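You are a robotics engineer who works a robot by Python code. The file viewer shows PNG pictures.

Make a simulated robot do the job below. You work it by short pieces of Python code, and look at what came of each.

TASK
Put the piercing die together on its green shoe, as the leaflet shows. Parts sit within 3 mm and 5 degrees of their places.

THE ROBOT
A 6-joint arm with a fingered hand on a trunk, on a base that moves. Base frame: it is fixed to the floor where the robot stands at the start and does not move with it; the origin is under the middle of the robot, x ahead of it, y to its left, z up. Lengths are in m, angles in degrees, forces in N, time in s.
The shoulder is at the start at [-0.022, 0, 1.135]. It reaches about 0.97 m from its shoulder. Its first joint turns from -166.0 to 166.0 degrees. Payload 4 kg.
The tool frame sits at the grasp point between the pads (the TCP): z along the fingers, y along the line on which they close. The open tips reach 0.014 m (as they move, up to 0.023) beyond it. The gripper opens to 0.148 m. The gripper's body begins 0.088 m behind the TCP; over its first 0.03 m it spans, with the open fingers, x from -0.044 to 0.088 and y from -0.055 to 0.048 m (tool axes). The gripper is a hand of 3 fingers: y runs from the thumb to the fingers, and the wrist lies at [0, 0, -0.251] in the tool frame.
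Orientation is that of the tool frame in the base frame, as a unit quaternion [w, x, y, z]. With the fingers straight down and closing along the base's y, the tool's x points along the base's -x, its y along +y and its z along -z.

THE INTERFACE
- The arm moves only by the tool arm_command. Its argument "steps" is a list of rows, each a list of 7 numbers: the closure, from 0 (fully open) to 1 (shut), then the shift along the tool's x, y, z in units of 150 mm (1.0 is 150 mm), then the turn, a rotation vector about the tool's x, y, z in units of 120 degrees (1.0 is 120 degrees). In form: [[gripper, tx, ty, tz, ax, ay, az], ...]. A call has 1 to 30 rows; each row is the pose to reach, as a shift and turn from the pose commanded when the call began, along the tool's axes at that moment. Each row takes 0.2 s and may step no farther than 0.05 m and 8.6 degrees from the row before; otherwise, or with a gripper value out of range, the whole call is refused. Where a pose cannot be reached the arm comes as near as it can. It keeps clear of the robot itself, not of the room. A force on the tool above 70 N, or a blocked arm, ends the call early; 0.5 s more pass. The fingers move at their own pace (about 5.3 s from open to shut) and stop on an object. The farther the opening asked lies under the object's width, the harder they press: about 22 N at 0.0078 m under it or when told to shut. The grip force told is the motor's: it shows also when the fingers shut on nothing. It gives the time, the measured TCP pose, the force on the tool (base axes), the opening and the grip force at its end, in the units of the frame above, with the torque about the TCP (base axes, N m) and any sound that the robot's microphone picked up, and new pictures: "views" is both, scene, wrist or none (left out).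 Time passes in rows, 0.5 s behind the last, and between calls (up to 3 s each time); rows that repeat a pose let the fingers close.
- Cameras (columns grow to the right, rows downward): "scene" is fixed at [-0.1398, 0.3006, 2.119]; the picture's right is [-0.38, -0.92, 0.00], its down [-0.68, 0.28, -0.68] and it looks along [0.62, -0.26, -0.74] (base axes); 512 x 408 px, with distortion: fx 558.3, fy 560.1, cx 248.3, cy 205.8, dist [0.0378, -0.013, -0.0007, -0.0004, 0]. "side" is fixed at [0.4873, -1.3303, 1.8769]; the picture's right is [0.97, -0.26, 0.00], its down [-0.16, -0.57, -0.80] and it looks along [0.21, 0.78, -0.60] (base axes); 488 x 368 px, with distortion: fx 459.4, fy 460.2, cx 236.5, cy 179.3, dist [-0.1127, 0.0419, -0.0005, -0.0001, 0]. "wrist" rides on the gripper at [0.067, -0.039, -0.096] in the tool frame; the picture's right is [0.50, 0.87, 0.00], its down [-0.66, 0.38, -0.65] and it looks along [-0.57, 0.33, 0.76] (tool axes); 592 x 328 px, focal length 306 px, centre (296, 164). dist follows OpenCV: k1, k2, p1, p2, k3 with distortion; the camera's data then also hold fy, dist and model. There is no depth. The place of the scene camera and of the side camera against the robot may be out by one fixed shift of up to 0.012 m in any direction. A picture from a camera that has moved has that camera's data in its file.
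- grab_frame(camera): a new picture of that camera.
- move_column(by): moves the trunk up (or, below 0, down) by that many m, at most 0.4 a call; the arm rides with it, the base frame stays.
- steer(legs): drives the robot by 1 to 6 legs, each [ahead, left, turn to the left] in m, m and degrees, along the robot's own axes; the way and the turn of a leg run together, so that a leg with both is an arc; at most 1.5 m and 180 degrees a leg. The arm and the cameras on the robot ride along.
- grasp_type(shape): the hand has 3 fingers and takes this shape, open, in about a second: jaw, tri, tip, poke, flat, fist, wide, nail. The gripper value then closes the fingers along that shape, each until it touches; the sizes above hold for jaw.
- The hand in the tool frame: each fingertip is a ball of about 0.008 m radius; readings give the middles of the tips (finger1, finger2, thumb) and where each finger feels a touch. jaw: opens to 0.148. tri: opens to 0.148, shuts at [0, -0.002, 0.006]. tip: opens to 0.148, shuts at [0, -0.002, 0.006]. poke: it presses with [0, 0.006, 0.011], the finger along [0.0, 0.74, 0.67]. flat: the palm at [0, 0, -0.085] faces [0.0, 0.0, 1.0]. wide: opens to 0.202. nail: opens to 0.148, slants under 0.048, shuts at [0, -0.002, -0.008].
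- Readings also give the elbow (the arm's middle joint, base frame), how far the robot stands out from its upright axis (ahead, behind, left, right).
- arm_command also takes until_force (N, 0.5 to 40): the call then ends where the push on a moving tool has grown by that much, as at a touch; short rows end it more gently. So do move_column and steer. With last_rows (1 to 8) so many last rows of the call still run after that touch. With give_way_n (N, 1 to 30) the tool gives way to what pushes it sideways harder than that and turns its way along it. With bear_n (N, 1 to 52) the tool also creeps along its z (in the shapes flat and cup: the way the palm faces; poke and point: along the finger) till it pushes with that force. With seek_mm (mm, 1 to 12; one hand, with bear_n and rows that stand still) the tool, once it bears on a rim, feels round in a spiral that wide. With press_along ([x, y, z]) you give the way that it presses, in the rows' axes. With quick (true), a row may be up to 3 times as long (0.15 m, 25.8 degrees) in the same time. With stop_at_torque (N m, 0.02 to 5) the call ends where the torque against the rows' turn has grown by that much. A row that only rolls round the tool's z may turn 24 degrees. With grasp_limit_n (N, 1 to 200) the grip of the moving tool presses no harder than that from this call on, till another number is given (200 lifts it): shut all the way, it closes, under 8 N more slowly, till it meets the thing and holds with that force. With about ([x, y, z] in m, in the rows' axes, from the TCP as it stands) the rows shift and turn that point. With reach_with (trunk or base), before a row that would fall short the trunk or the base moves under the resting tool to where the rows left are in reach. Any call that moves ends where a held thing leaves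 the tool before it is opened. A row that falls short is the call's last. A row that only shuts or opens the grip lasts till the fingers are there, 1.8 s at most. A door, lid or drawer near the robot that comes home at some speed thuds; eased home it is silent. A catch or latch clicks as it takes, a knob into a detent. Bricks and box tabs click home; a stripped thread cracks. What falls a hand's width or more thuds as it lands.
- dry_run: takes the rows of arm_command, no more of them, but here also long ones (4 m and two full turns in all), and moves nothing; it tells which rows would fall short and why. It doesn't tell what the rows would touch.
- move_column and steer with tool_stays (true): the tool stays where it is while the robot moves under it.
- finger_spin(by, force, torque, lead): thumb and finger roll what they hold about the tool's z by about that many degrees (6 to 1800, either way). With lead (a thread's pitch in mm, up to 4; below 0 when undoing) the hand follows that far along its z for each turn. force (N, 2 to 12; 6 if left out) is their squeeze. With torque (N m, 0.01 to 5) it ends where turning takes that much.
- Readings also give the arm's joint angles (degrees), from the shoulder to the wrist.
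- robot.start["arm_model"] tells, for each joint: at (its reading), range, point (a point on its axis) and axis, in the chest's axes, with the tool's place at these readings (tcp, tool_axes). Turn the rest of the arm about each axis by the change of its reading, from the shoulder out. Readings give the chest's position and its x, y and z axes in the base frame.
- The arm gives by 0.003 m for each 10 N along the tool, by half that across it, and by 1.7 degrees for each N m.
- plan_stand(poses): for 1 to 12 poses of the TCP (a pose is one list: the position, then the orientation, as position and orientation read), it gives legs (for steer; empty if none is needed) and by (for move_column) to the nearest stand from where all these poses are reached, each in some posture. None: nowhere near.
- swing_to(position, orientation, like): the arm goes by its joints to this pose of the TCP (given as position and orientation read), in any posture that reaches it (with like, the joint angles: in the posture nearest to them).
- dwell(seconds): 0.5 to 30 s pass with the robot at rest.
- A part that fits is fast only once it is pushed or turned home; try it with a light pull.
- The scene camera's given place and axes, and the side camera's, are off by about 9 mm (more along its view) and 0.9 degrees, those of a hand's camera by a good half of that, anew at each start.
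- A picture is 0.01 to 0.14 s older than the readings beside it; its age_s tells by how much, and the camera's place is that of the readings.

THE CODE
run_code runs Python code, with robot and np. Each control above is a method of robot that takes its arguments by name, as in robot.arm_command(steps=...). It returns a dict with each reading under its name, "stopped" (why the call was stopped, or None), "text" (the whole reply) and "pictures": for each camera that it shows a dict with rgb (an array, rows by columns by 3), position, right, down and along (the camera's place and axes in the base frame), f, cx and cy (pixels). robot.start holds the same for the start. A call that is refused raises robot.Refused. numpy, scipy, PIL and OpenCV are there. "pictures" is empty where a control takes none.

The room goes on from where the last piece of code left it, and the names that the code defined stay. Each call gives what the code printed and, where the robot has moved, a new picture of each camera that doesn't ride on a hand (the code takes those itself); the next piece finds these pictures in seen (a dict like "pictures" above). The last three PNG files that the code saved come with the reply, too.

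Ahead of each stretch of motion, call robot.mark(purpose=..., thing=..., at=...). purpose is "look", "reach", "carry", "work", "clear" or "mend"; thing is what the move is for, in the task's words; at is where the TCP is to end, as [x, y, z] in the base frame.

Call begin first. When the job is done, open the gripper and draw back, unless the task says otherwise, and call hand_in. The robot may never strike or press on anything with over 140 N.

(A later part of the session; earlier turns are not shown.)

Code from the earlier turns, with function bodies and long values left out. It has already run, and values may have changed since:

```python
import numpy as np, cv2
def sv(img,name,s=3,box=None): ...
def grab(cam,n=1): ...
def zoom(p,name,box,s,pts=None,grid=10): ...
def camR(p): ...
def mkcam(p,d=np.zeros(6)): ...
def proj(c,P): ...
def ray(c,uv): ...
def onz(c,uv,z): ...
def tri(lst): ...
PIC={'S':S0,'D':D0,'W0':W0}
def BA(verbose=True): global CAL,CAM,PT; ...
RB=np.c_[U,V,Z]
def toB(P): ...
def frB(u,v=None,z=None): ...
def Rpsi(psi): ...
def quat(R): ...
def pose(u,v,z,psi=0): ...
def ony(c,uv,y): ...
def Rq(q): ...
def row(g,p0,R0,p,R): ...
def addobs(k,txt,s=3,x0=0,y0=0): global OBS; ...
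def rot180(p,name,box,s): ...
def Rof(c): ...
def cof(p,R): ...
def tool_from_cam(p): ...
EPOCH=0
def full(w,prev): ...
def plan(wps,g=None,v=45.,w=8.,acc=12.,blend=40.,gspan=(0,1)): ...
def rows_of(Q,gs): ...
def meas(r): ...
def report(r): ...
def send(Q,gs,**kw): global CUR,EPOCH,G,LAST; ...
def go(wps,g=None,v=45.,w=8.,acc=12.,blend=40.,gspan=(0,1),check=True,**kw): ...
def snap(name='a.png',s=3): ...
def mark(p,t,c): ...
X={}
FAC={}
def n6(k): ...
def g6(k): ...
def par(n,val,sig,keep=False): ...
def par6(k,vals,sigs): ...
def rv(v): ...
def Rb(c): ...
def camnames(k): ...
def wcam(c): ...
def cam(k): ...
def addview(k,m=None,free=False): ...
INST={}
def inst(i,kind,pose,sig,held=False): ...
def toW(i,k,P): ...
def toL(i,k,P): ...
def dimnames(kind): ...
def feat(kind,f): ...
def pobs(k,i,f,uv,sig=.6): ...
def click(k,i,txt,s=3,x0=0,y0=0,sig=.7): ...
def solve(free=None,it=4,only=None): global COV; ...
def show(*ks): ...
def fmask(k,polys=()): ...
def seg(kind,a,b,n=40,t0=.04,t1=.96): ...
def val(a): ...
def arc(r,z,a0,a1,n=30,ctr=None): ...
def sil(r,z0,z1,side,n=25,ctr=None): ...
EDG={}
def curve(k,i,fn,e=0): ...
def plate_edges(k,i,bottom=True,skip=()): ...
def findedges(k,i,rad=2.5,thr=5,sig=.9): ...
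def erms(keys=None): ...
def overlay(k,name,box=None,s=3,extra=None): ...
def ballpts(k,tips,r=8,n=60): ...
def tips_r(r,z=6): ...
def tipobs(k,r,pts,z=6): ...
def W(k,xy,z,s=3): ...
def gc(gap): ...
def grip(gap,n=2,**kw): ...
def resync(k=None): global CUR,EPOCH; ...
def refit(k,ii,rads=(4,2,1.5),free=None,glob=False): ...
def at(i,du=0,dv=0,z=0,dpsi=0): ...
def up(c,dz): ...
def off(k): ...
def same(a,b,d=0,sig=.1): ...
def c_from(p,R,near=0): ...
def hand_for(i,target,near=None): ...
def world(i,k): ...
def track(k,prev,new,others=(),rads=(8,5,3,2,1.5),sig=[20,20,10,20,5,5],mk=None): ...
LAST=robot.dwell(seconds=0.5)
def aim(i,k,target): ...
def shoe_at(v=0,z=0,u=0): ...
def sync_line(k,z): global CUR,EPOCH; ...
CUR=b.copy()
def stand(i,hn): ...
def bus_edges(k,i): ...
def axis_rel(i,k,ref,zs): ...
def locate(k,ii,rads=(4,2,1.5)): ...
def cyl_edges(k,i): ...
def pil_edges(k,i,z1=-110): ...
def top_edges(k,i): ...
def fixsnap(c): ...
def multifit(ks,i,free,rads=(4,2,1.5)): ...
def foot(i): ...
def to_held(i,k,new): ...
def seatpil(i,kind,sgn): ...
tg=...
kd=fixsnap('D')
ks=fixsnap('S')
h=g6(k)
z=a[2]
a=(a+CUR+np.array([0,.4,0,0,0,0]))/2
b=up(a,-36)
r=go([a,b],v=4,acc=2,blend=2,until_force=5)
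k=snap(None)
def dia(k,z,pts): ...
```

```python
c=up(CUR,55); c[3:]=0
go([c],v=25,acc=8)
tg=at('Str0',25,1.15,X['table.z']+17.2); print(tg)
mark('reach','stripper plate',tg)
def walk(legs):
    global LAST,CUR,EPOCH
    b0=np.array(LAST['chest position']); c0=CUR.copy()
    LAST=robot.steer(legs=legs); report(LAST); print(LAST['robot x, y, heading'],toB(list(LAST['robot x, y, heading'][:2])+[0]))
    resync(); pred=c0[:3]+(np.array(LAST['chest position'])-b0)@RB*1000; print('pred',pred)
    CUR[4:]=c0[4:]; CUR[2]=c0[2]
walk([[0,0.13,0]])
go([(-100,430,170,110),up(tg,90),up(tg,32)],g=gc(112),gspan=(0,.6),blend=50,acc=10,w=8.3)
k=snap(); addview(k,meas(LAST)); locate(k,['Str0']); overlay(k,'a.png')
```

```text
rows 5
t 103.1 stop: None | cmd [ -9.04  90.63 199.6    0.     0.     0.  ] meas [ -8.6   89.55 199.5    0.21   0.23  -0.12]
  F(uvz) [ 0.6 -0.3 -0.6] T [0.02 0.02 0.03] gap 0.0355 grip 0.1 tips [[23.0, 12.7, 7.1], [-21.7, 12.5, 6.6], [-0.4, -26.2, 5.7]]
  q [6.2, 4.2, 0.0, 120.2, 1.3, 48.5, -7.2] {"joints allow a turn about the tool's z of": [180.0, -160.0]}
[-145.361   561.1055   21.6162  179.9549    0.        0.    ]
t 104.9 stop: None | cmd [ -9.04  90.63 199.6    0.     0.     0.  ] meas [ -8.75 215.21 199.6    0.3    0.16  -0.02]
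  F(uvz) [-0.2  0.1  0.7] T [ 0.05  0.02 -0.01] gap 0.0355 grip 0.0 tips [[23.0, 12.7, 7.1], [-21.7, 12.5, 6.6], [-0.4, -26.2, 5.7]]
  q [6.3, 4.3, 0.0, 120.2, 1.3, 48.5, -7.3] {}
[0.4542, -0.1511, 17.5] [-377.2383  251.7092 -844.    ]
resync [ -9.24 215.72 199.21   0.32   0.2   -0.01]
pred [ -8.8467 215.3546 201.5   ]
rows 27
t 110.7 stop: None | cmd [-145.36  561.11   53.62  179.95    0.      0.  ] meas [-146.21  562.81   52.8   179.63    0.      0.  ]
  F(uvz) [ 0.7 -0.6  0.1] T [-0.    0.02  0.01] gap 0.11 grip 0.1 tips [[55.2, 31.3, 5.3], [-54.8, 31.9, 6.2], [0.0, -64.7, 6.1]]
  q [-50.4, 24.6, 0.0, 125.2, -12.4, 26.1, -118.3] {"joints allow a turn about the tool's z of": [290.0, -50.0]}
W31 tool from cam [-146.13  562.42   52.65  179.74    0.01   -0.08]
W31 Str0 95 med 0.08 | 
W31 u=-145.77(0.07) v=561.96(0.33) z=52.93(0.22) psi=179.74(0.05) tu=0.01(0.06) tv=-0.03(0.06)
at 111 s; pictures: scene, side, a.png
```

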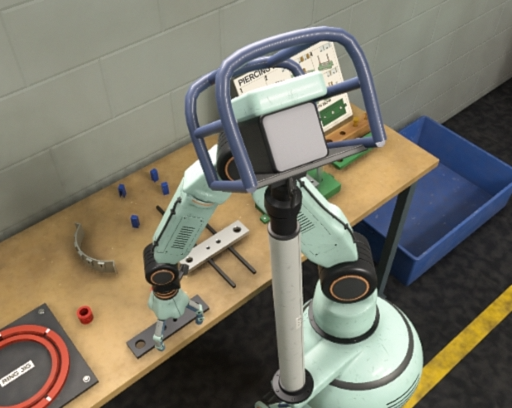

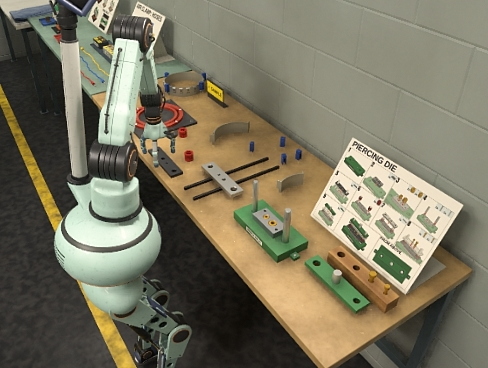

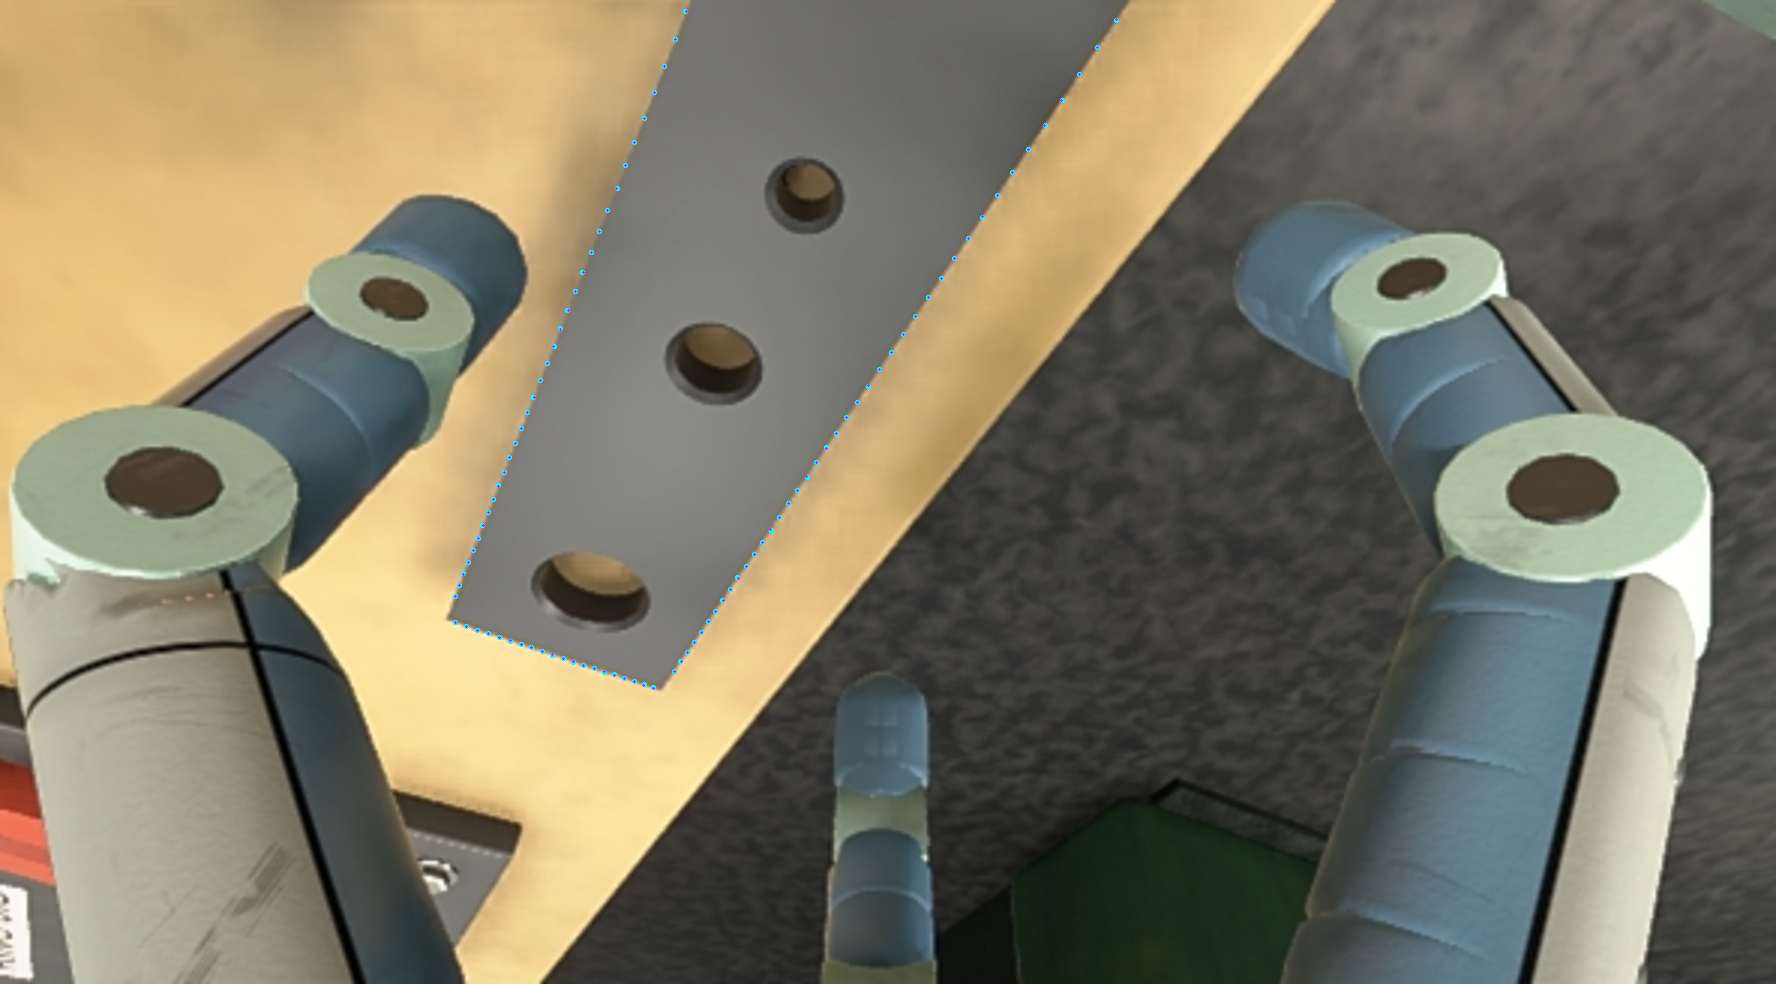

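```python
k='W31'; click(k,'Str0','hL 805,196;hR 714,364;pR 590,592',sig=1)
solve(it=2); show('calW',k,'Str0','str','table','PilLS','PilRS')
print('edge',W(k,[(1335,0),(540,983)],X['table.z']))
tg=at('Str0',25.5,1.15,X['table.z']+17.0)-off(k)*.8; print(tg)
go([up(tg,18),tg],v=12,acc=4,blend=6)
r=grip(0,n=3,grasp_limit_n=8)
k=snap(); addview(k,meas(LAST),free=True)
def hold_from(i,k,new,sig=[20,20,10,20,5,5]):
    w=g6(i); h=g6(k); inst(new,INST[i][0],c_from(Rb(h).T@(w[:3]-h[:3]),Rb(h).T@Rb(w)),sig,held=True)
hold_from('Str0',k,'StrH'); track(k,'StrH','StrH1')
```

```text
calW u=1.06(0.18) v=-4.12(0.28) z=-11.17(0.32) psi=0.25(0.03) tu=-0.04(0.03) tv=-0.35(0.03)
W31 u=-145.82(0.30) v=562.18(0.45) z=52.93(0.39) psi=179.73(0.05) tu=0.01(0.06) tv=-0.04(0.06)
Str0 u=-120.38(0.24) v=562.45(0.33) z=15.85(0.42) psi=179.92(0.06) tu=-0.01(0.03) tv=-0.00(0.03)
str L=219.66(0.45) W=51.83(0.17) T=11.70(0.12)
table z=4.22(0.42)
PilLS u=-7.25(0.39) v=86.85(0.56) z=158.72(0.46) psi=-0.03(0.01) tu=0.61(0.26) tv=0.38(0.17)
PilRS u=-7.29(0.38) v=-82.49(0.52) z=158.77(0.45) psi=-0.03(0.01) tu=0.30(0.24) tv=0.43(0.17)
edge [[-176.1926  481.281     4.2153]
 [-175.8573  891.8857    4.2153]]
[-145.5161  560.4773   21.7644  180.1037    0.        0.    ]
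rows 6
t 112.2 stop: None | cmd [-145.52  560.48   21.76  180.1     0.      0.  ] meas [-145.7   561.08   22.2   180.21    0.16   -0.02]
  F(uvz) [ 0.7 -0.5 -0.4] T [ 0.   -0.02 -0.02] gap 0.11 grip 0.0 tips [[55.2, 31.3, 5.3], [-54.8, 31.9, 6.2], [0.0, -64.7, 6.1]]
  q [-49.8, 29.0, 0.0, 125.3, -14.6, 21.7, -116.9] {"joints allow a turn about the tool's z of": [290.0, -50.0]}
t 117.0 stop: None | cmd [-145.52  560.48   21.76  180.1     0.      0.  ] meas [-146.36  562.33   21.6   180.21    0.16   -0.02]
  F(uvz) [-0.9 -0.9 -0.6] T [-0.03  0.02 -0.06] gap 0.0493 grip 8.1 tips [[4.5, 6.5, 5.5], [-7.2, 6.1, 4.8], [0.6, -57.3, 5.8]]
  q [-49.9, 29.0, 0.0, 125.3, -14.6, 21.7, -116.8] {'mean force': [-0.29, -0.07, -0.04], 'touch': [[0.0038, 0.0019, 0.0058], None, [0.0003, -0.0513, 0.006]], "joints allow a turn about the tool's z of": [290.0, -50.0]}
W32 tool from cam [-147.12  563.01   21.72 -179.76    0.05   -0.05]
W32 StrH1 85 med 0.05 | 
StrH1 u=-25.85(0.07) v=-0.86(0.94) z=-6.00(0.27) psi=-0.28(0.07) tu=0.14(0.24) tv=0.01(0.54)
W32 u=-146.74(0.65) v=562.67(0.65) z=21.66(0.65) psi=180.22(0.06) tu=0.10(0.06) tv=-0.04(0.06)
at 117 s; pictures: scene, side, a.png
```

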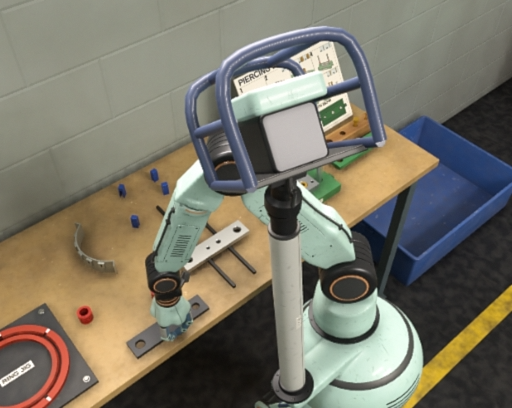

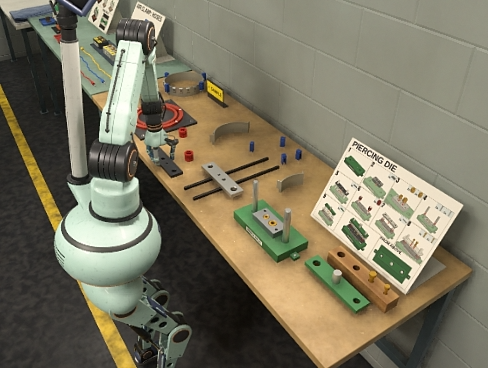

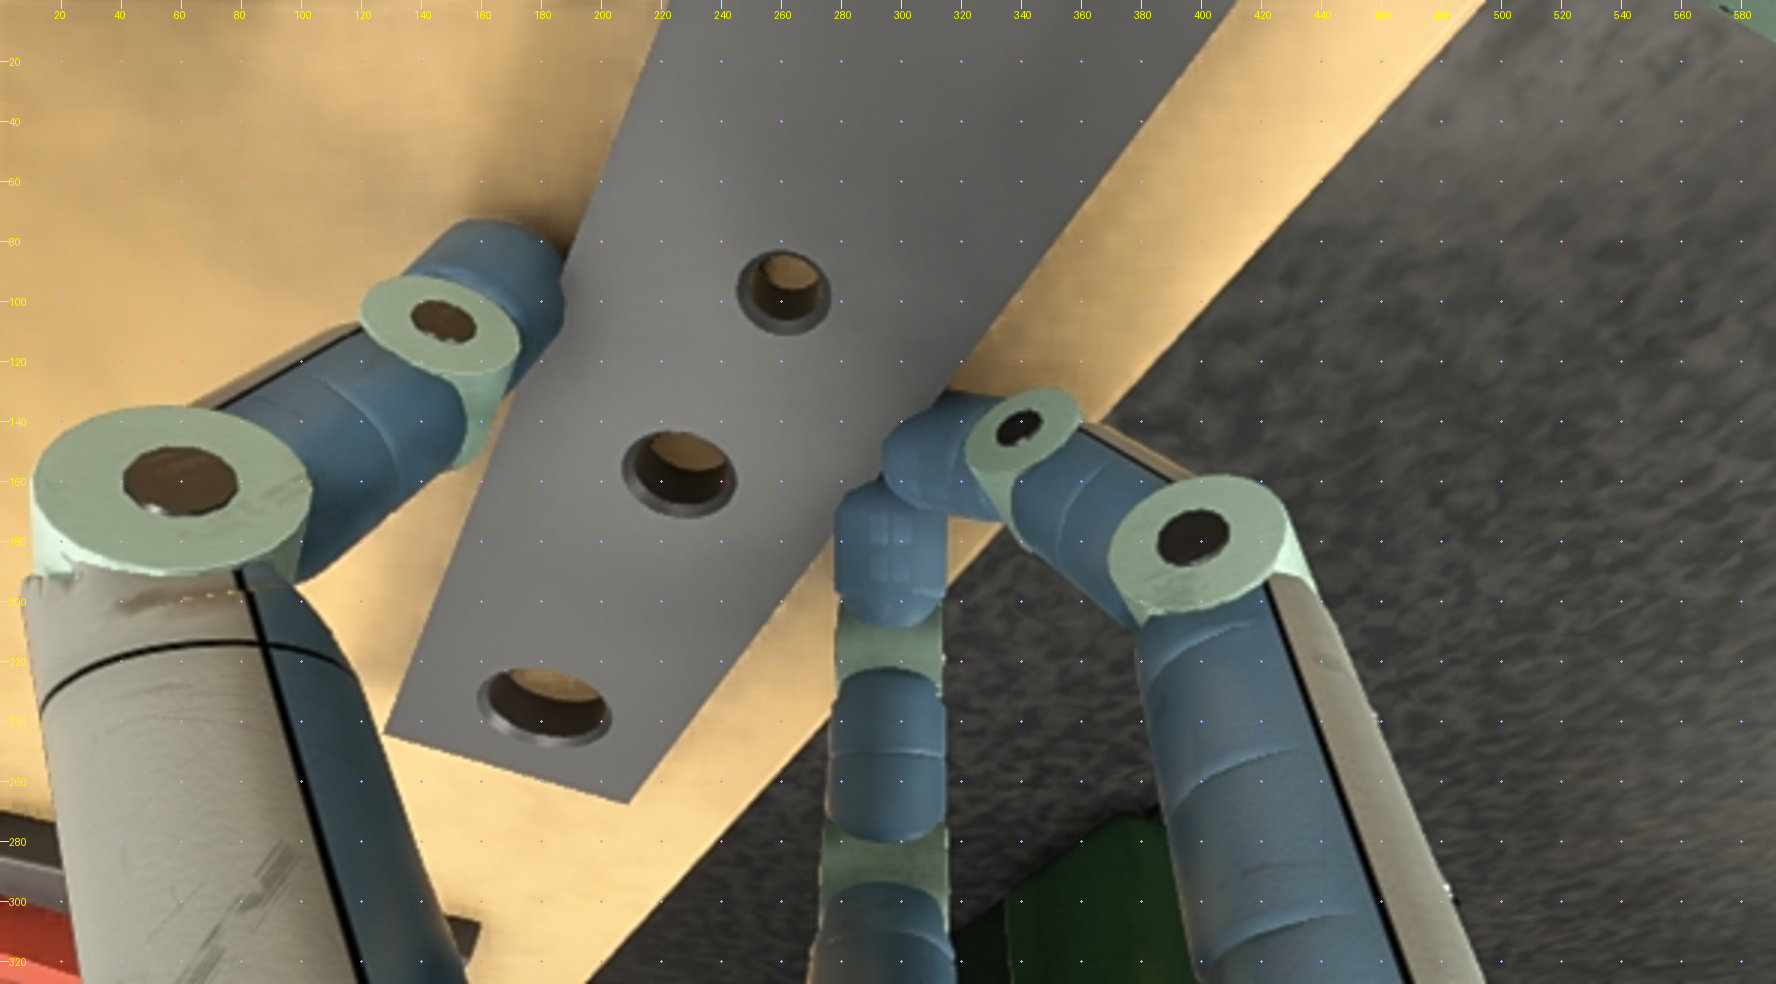

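```python
for n,a in [('str.rhL',6),('str.rhR',8.5),('str.rpR',12.8),('str.rpL',10.8),('hol.rhL',5.75),('hol.rhR',8.2),('hol.rpR',12.8),('hol.rpL',10.8)]: par(n,a,1)
def holed(k,i):
    kd=INST[i][0]
    return plate_edges(k,i)+[arc(kd+'.r'+f,0,-180,165,24,ctr=lambda f=f:feat(kd,f)) for f in('hL','hR','pR','pL')]
click('W32','StrH1','hL 784,292;hR 680,475;pR 545,708',sig=1); solve(free=n6('StrH1'))
EDG[('W32','StrH1')]=holed('W32','StrH1'); refit('W32',['StrH1'],rads=(1.5,1,1),free=n6('StrH1')+['str.rhL','str.rhR','str.rpR']); show('StrH1','str')
Q=np.array([up(CUR,-d) for d in(0.3,1.2,2.2,3.2,4.0,4.5)])
r=send(Q,np.ones(6),grasp_limit_n=2)
k=snap(); addview(k,meas(LAST),free=True); track(k,'StrH1','StrH2',mk=holed,rads=(6,4,2,1,1))
```

```text
W32 StrH1 156 med 0.07 | 
StrH1 u=-25.85(0.06) v=-1.11(0.18) z=-6.03(0.24) psi=-0.27(0.06) tu=0.20(0.10) tv=0.01(0.41)
str L=219.66(0.00) W=51.83(0.00) T=11.70(0.00) rhL=6.18(0.08) rhR=8.68(0.10) rpR=12.82(0.15) rpL=10.80(0.00)
t 118.4 stop: None | cmd [-145.52  560.48   17.26  180.1     0.      0.  ] meas [-145.59  561.78   20.8   180.21   -0.02   -0.16]
  F(uvz) [-3.3  0.4  8.6] T [-0.04 -0.05 -0.01] gap 0.0495 grip 2.2 tips [[6.2, 6.2, 5.9], [-7.9, 6.2, 5.1], [-0.3, -58.7, 6.3]]
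  q [-49.9, 29.3, 0.0, 125.3, -15.0, 21.4, -116.4] {'touch': [[0.0051, 0.0022, 0.0095], [-0.0046, 0.0026, 0.0063], [0.0, -0.0527, 0.005]], "joints allow a turn about the tool's z of": [290.0, -50.0]}
W33 tool from cam [-148.09  563.2    20.   -179.73    0.1    -0.16]
W33 StrH2 156 med 0.06 | 
StrH2 u=-25.69(0.05) v=-1.26(0.18) z=-4.66(0.23) psi=-0.26(0.06) tu=0.24(0.10) tv=-0.13(0.41)
W33 u=-146.84(0.65) v=562.49(0.65) z=20.40(0.65) psi=180.24(0.06) tu=0.04(0.06) tv=-0.16(0.06)
at 118 s; pictures: scene, side, a.png
```

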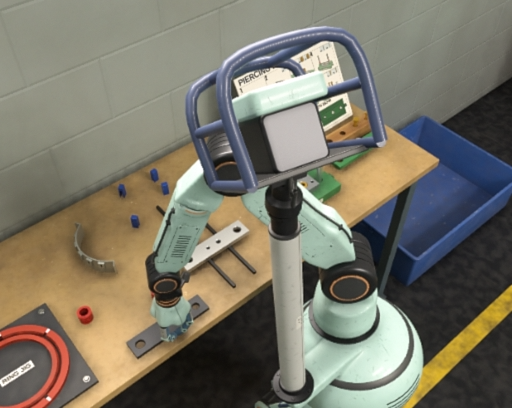

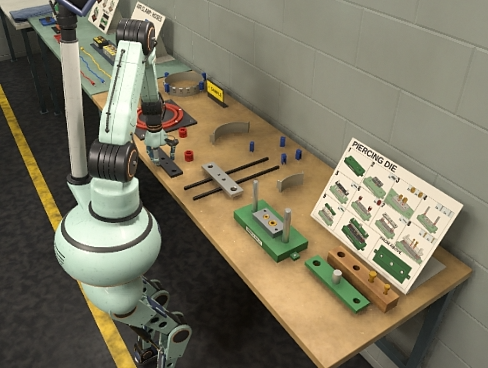

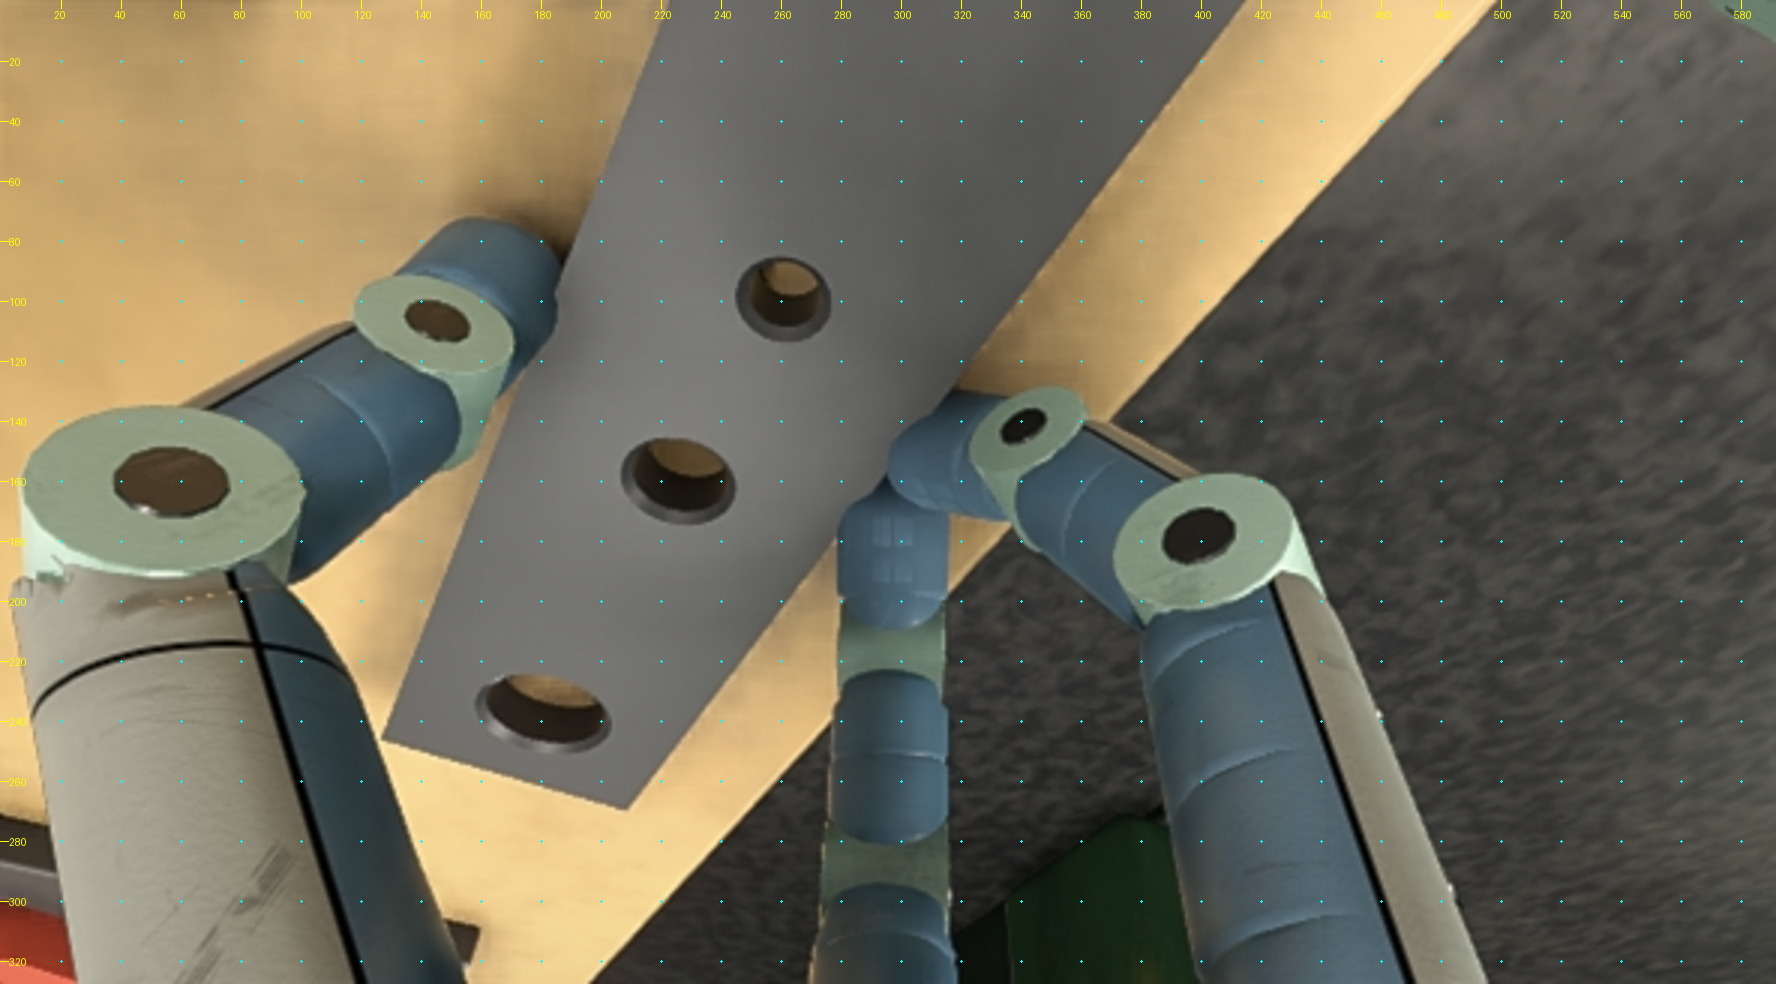

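```python
Q=np.array([up(CUR,-d) for d in(1,2)])
r=send(Q,np.ones(2))
r=grip(0,n=3,grasp_limit_n=200)
k=snap(); addview(k,meas(LAST),free=True); track(k,'StrH2','StrH3',mk=holed,rads=(6,4,2,1,1))
```

```text
t 119.0 stop: None | cmd [-145.52  560.48   15.26  180.1     0.      0.  ] meas [-145.81  561.74   20.5   180.21   -0.02   -0.16]
  F(uvz) [-5.4 -1.2 13.7] T [-0.09 -0.01  0.  ] gap 0.0499 grip 1.6 tips [[6.1, 6.2, 4.8], [-8.4, 5.5, 4.5], [-0.3, -58.7, 6.3]]
  q [-49.9, 29.4, 0.0, 125.2, -15.1, 21.4, -116.3] {'touch': [[0.0048, 0.0024, 0.0107], [-0.0058, 0.0017, 0.0078], [-0.0001, -0.0517, 0.0063]], "joints allow a turn about the tool's z of": [290.0, -50.0]}
t 119.7 stop: None | cmd [-145.52  560.48   15.26  180.1     0.      0.  ] meas [-146.44  561.41   19.8   180.21    0.04   -0.25]
  F(uvz) [-4.5 -1.3 11. ] T [-0.08 -0.09  0.02] gap 0.0483 grip 21.7 tips [[5.0, 6.0, 5.4], [-5.9, 5.6, 4.2], [-0.4, -55.3, 6.2]]
  q [-49.9, 29.5, 0.0, 125.2, -15.4, 21.3, -116.0] {'mean force': [-3.73, -2.56, 12.03], 'touch': [[0.0028, 0.0019, 0.0067], None, [-0.0001, -0.0531, 0.0058]], "joints allow a turn about the tool's z of": [290.0, -50.0]}
W34 tool from cam [-144.91  561.38   19.31 -179.81    0.15   -0.23]
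W34 StrH3 153 med 0.06 | 
StrH3 u=-25.46(0.06) v=-1.42(0.18) z=-3.62(0.23) psi=-0.30(0.06) tu=0.18(0.10) tv=-0.20(0.41)
W34 u=-145.67(0.65) v=561.39(0.65) z=19.56(0.65) psi=180.20(0.06) tu=0.10(0.06) tv=-0.24(0.06)
at 120 s; pictures: scene, side, a.png
```

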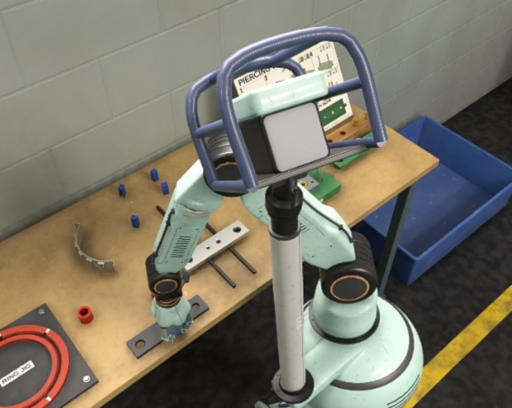

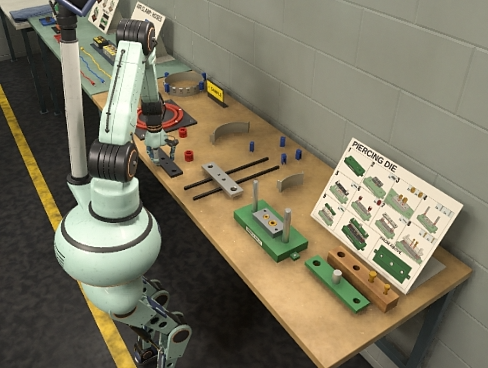

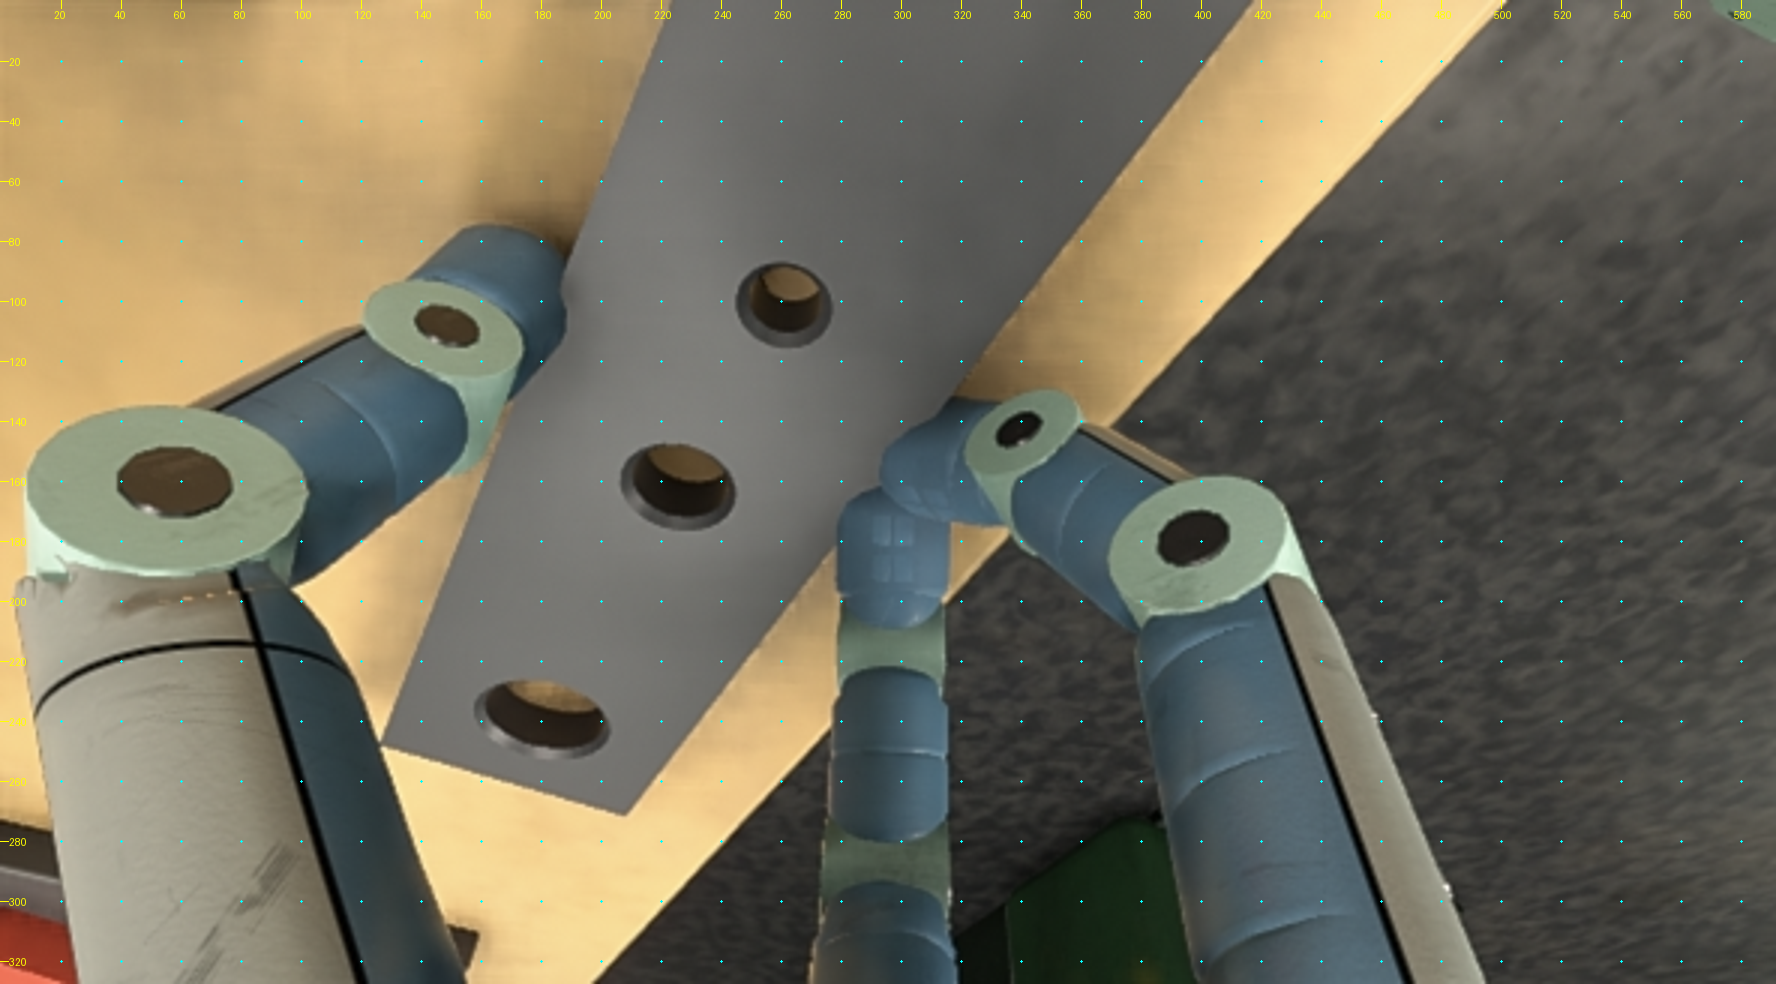

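```python
mark('carry','stripper plate',(18,4.5,78))
r=go([up(CUR,14)],v=2.5,acc=1.5)
k=snap(); addview(k,meas(LAST),free=True); track(k,'StrH3','StrH4',mk=holed,rads=(8,6,4,2,1,1))
```

```text
rows 7
t 121.5 stop: None | cmd [-145.52  560.48   29.26  180.1     0.      0.  ] meas [-146.09  560.15   26.7   180.21    0.07    0.48]
  F(uvz) [ 1.3 -0.3 -9.2] T [-0.01  0.28 -0.02] gap 0.0482 grip 22.1 tips [[4.8, 5.1, 5.6], [-4.6, 5.7, 4.6], [-0.4, -55.3, 6.2]]
  q [-49.7, 28.4, 0.0, 125.1, -13.2, 22.6, -118.4] {'touch': [[0.0028, 0.0027, 0.0056], None, [0.0, -0.0521, 0.0061]], "joints allow a turn about the tool's z of": [290.0, -50.0]}
W35 tool from cam [-146.64  563.18   25.78 -179.7     0.03    0.35]
W35 StrH4 152 med 0.06 | 
StrH4 u=-25.56(0.06) v=-1.21(0.18) z=-4.83(0.23) psi=-0.04(0.06) tu=-1.22(0.10) tv=-0.23(0.41)
W35 u=-146.36(0.65) v=561.67(0.65) z=26.24(0.65) psi=180.25(0.06) tu=0.05(0.06) tv=0.41(0.06)
at 122 s; pictures: scene, side, a.png
```

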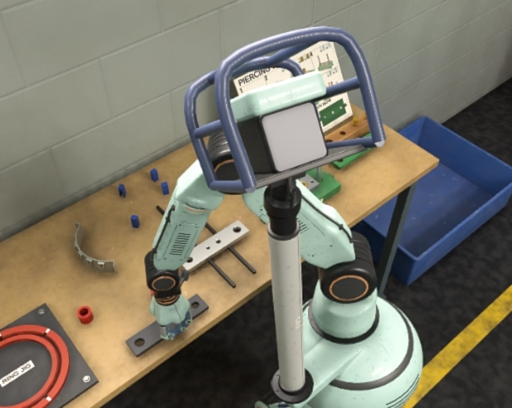

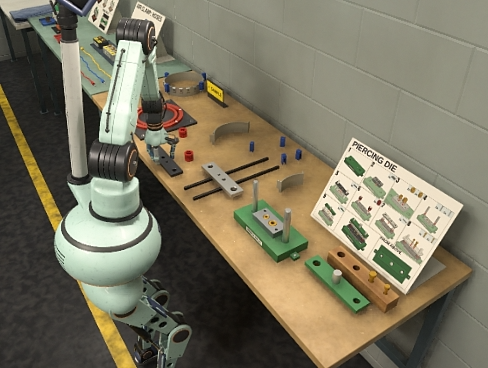

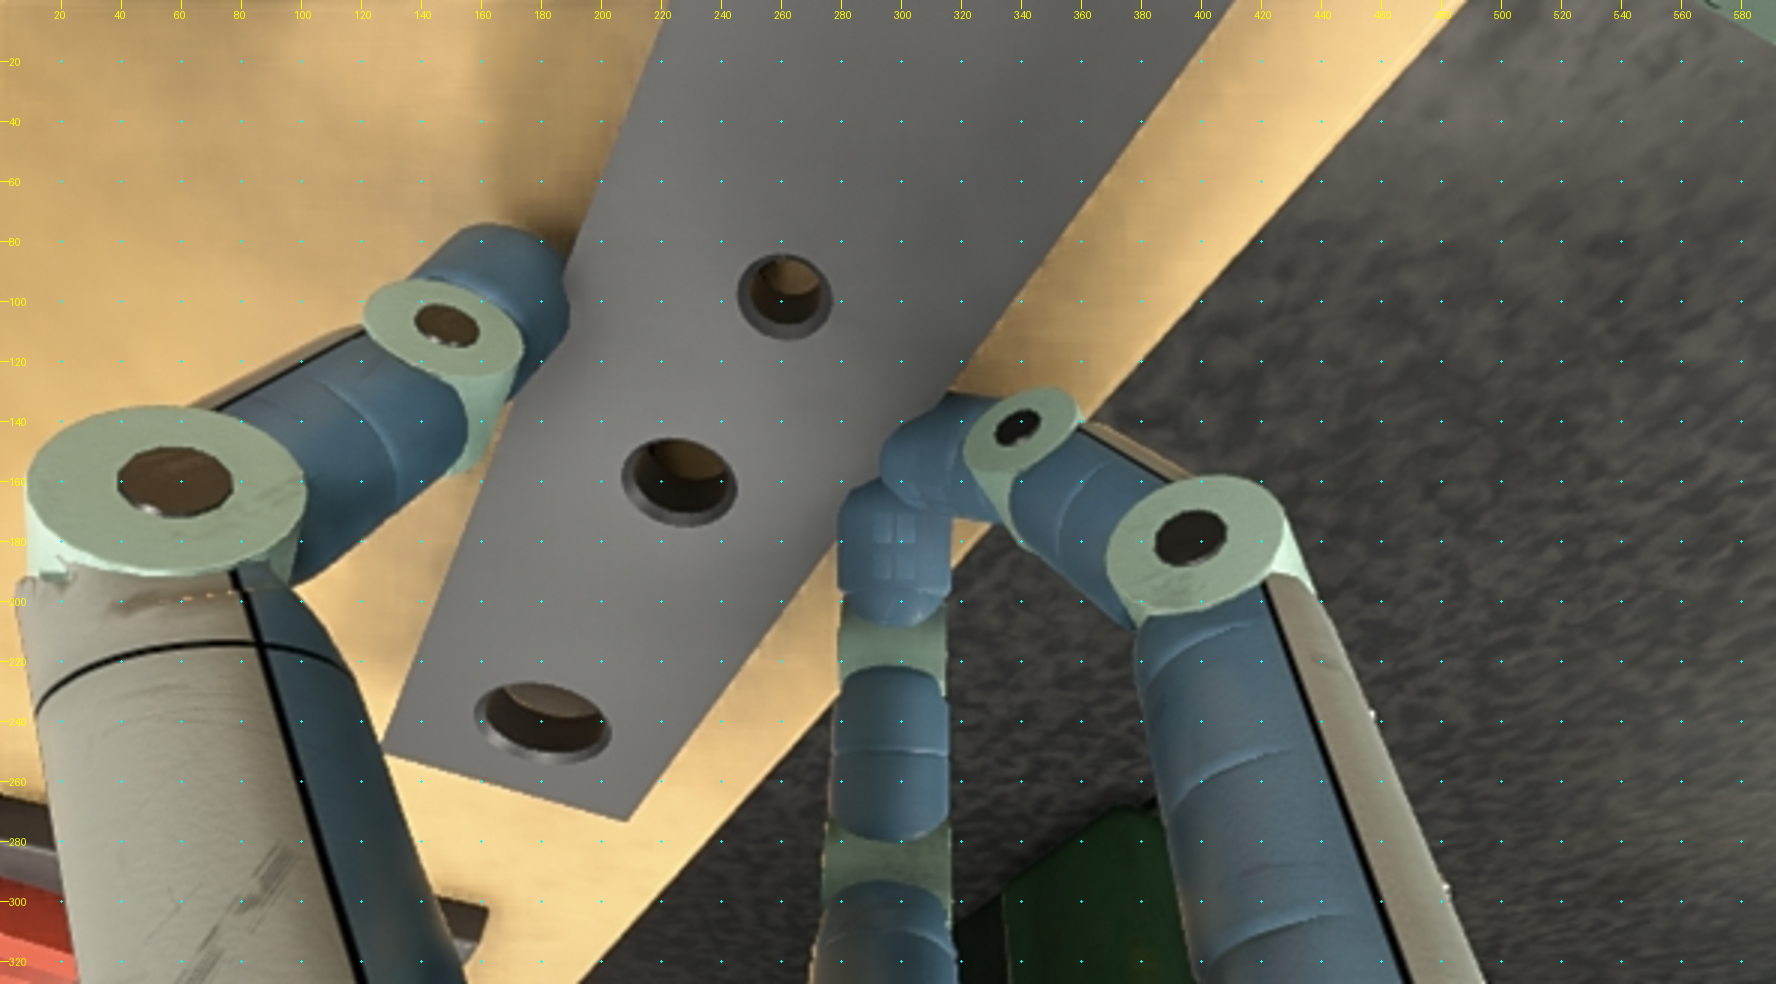

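```python
LAST=robot.dwell(seconds=1.0); report(LAST)
k=snap(None); addview(k,meas(LAST),free=True); track(k,'StrH4','StrH5',mk=holed,rads=(4,2,1,1))
print(g6('StrH5')-g6('StrH4'))
```

```text
t 122.5 stop: None | cmd [-145.52  560.48   29.26  180.1     0.      0.  ] meas [-146.19  560.18   26.5   180.21    0.07    0.48]
  F(uvz) [  0.1   0.6 -10. ] T [0.02 0.22 0.01] gap 0.0471 grip 22.1 tips [[4.9, 5.2, 6.4], [-4.6, 5.7, 4.6], [-0.4, -55.3, 6.2]]
  q [-49.7, 28.4, 0.0, 125.1, -13.2, 22.6, -118.4] {'mean force': [0.25, -0.08, -9.99], 'touch': [[0.0024, 0.0025, 0.0064], None, [0.0001, -0.0517, 0.0063]]}
W36 tool from cam [-146.65  563.25   25.58 -179.69    0.02    0.37]
W36 StrH5 154 med 0.07 | 
StrH5 u=-25.59(0.06) v=-1.27(0.18) z=-5.05(0.23) psi=-0.13(0.06) tu=-1.56(0.10) tv=0.16(0.41)
W36 u=-146.42(0.65) v=561.71(0.65) z=26.04(0.65) psi=180.26(0.06) tu=0.05(0.06) tv=0.42(0.06)
[-0.0285 -0.0534 -0.2153 -0.0854 -0.3438  0.3878]
at 123 s; pictures: scene, side
```

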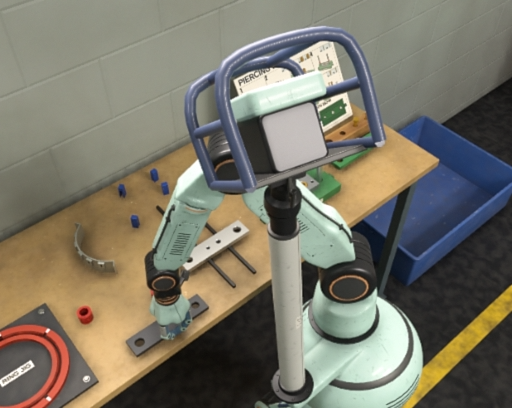

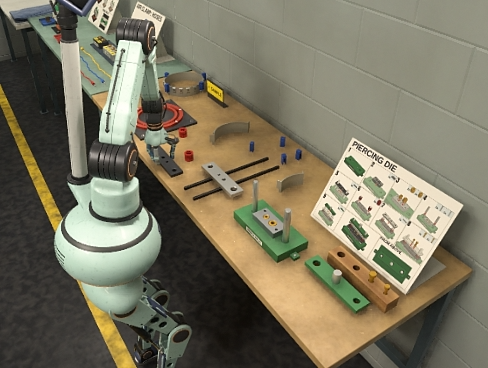

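```python
def shift(k1,k2,box):
    a=cv2.cvtColor(PIC[k1]['rgb'],cv2.COLOR_RGB2GRAY).astype(np.float32); b=cv2.cvtColor(PIC[k2]['rgb'],cv2.COLOR_RGB2GRAY).astype(np.float32)
    M=np.array([[1,0,box[0]],[0,1,box[1]]],np.float32)
    _,M=cv2.findTransformECC(a[box[1]:box[3],box[0]:box[2]],b,M,cv2.MOTION_TRANSLATION,(3,100,1e-6),None,1)
    return (M[:,2]-box[:2]).round(2)
BX={'f1':(328,132,350,152),'f2':(278,170,320,226),'th':(135,98,163,120)}
for a_,b_ in [('W34','W35'),('W35','W36')]: print({n:shift(a_,b_,b) for n,b in BX.items()})
LAST=robot.dwell(seconds=1.5); report(LAST)
k=snap(None); addview(k,meas(LAST),free=True); track(k,'StrH5','StrH6',mk=holed,rads=(4,2,1,1))
print(g6('StrH6')-g6('StrH5'),{n:shift('W36',k,b) for n,b in BX.items()})
```

```text
{'f1': array([-0.35, -0.67]), 'f2': array([ 0.11, -0.82]), 'th': array([-0.04, -0.14])}
{'f1': array([-0.88,  0.09]), 'f2': array([-0.08, -0.15]), 'th': array([-0.11, -0.02])}
t 124.0 stop: None | cmd [-145.52  560.48   29.26  180.1     0.      0.  ] meas [-146.1   560.47   26.3   180.21    0.07    0.48]
  F(uvz) [ 0.2 -0.1 -9.1] T [0.02 0.23 0.02] gap 0.0466 grip 22.1 tips [[4.9, 5.2, 6.4], [-4.6, 5.7, 4.6], [-0.4, -55.3, 6.2]]
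  q [-49.7, 28.4, 0.0, 125.1, -13.2, 22.6, -118.4] {'mean force': [0.08, -0.02, -9.86], 'touch': [[0.0032, 0.0028, 0.0057], None, [-0.0008, -0.0521, 0.0059]]}
W37 tool from cam [-146.6   563.44   25.38 -179.68    0.02    0.37]
W37 StrH6 153 med 0.06 | 
StrH6 u=-25.64(0.06) v=-1.24(0.18) z=-5.21(0.24) psi=-0.12(0.06) tu=-1.97(0.10) tv=0.58(0.43)
W37 u=-146.35(0.65) v=561.95(0.65) z=25.84(0.65) psi=180.26(0.06) tu=0.05(0.06) tv=0.43(0.06)
[-0.0525  0.0304 -0.1655  0.0112 -0.4082  0.4183] {'f1': array([-0.66, -0.08]), 'f2': array([ 0.05, -0.15]), 'th': array([-0.1 , -0.04])}
at 124 s; pictures: scene, side
```

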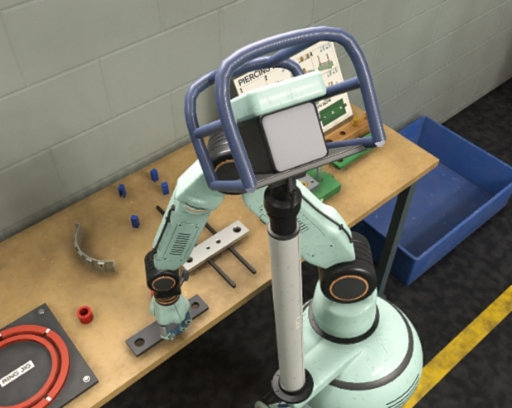

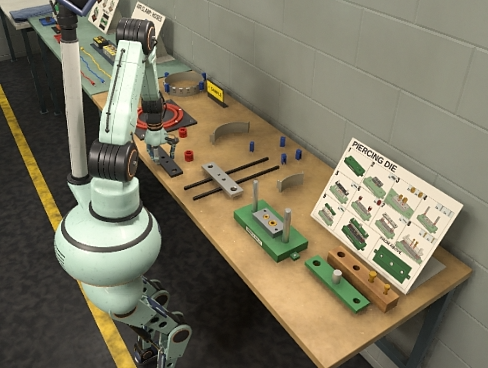

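```python
zr=X['Hol0.z']-14; print(zr)
b=aim('StrH6','W37',[-98,X['Hol0.v']+1,zr+11.8-2.5,180,0,0]); b[4]-=.3; print(b)
mark('carry','stripper plate',b)
c1=up(CUR,20); c1[4:]=b[4:]
r=go([c1,up(b,17),b],v=32,acc=6,blend=9)
k=snap(); addview(k,meas(LAST),free=True); track(k,'StrH6','StrH7',['Hol0'],mk=holed,rads=(8,6,4,2,1,1)); print(world('StrH7',k))
```

```text
15.990979897435722
[-122.7544  321.5599   34.2269  179.9605   -2.3192    0.1472]
rows 14
t 127.8 stop: None | cmd [-122.75  321.56   34.23  179.96   -2.32    0.15] meas [-123.38  322.4    34.7   180.14   -1.92    0.29]
  F(uvz) [ 0.  -0.6 -8.7] T [-0.01  0.24  0.  ] gap 0.0468 grip 22.0 tips [[4.9, 5.2, 6.4], [-5.2, 4.7, 4.3], [0.0, -57.4, 5.4]]
  q [-15.2, 17.1, 0.0, 145.1, -17.9, 12.4, -147.5] {'touch': [[0.003, 0.0017, 0.0061], None, [0.0007, -0.0519, 0.0053]], "joints allow a turn about the tool's z of": [320.0, -30.0]}
W38 tool from cam [-124.56  322.97   34.42 -179.76   -2.09    0.28]
W38 StrH7 151 med 0.06 | W38 Hol0 33 med 0.14 | 
StrH7 u=-25.93(0.06) v=-1.09(0.18) z=-5.20(0.24) psi=0.26(0.06) tu=-1.95(0.10) tv=0.60(0.44)
W38 u=-123.82(0.21) v=322.58(0.57) z=34.43(0.40) psi=180.19(0.06) tu=-2.01(0.06) tv=0.29(0.06)
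[ -97.9167  323.5784   29.0594 -179.5443   -0.0553   -0.3056]
at 128 s; pictures: scene, side, a.png
```

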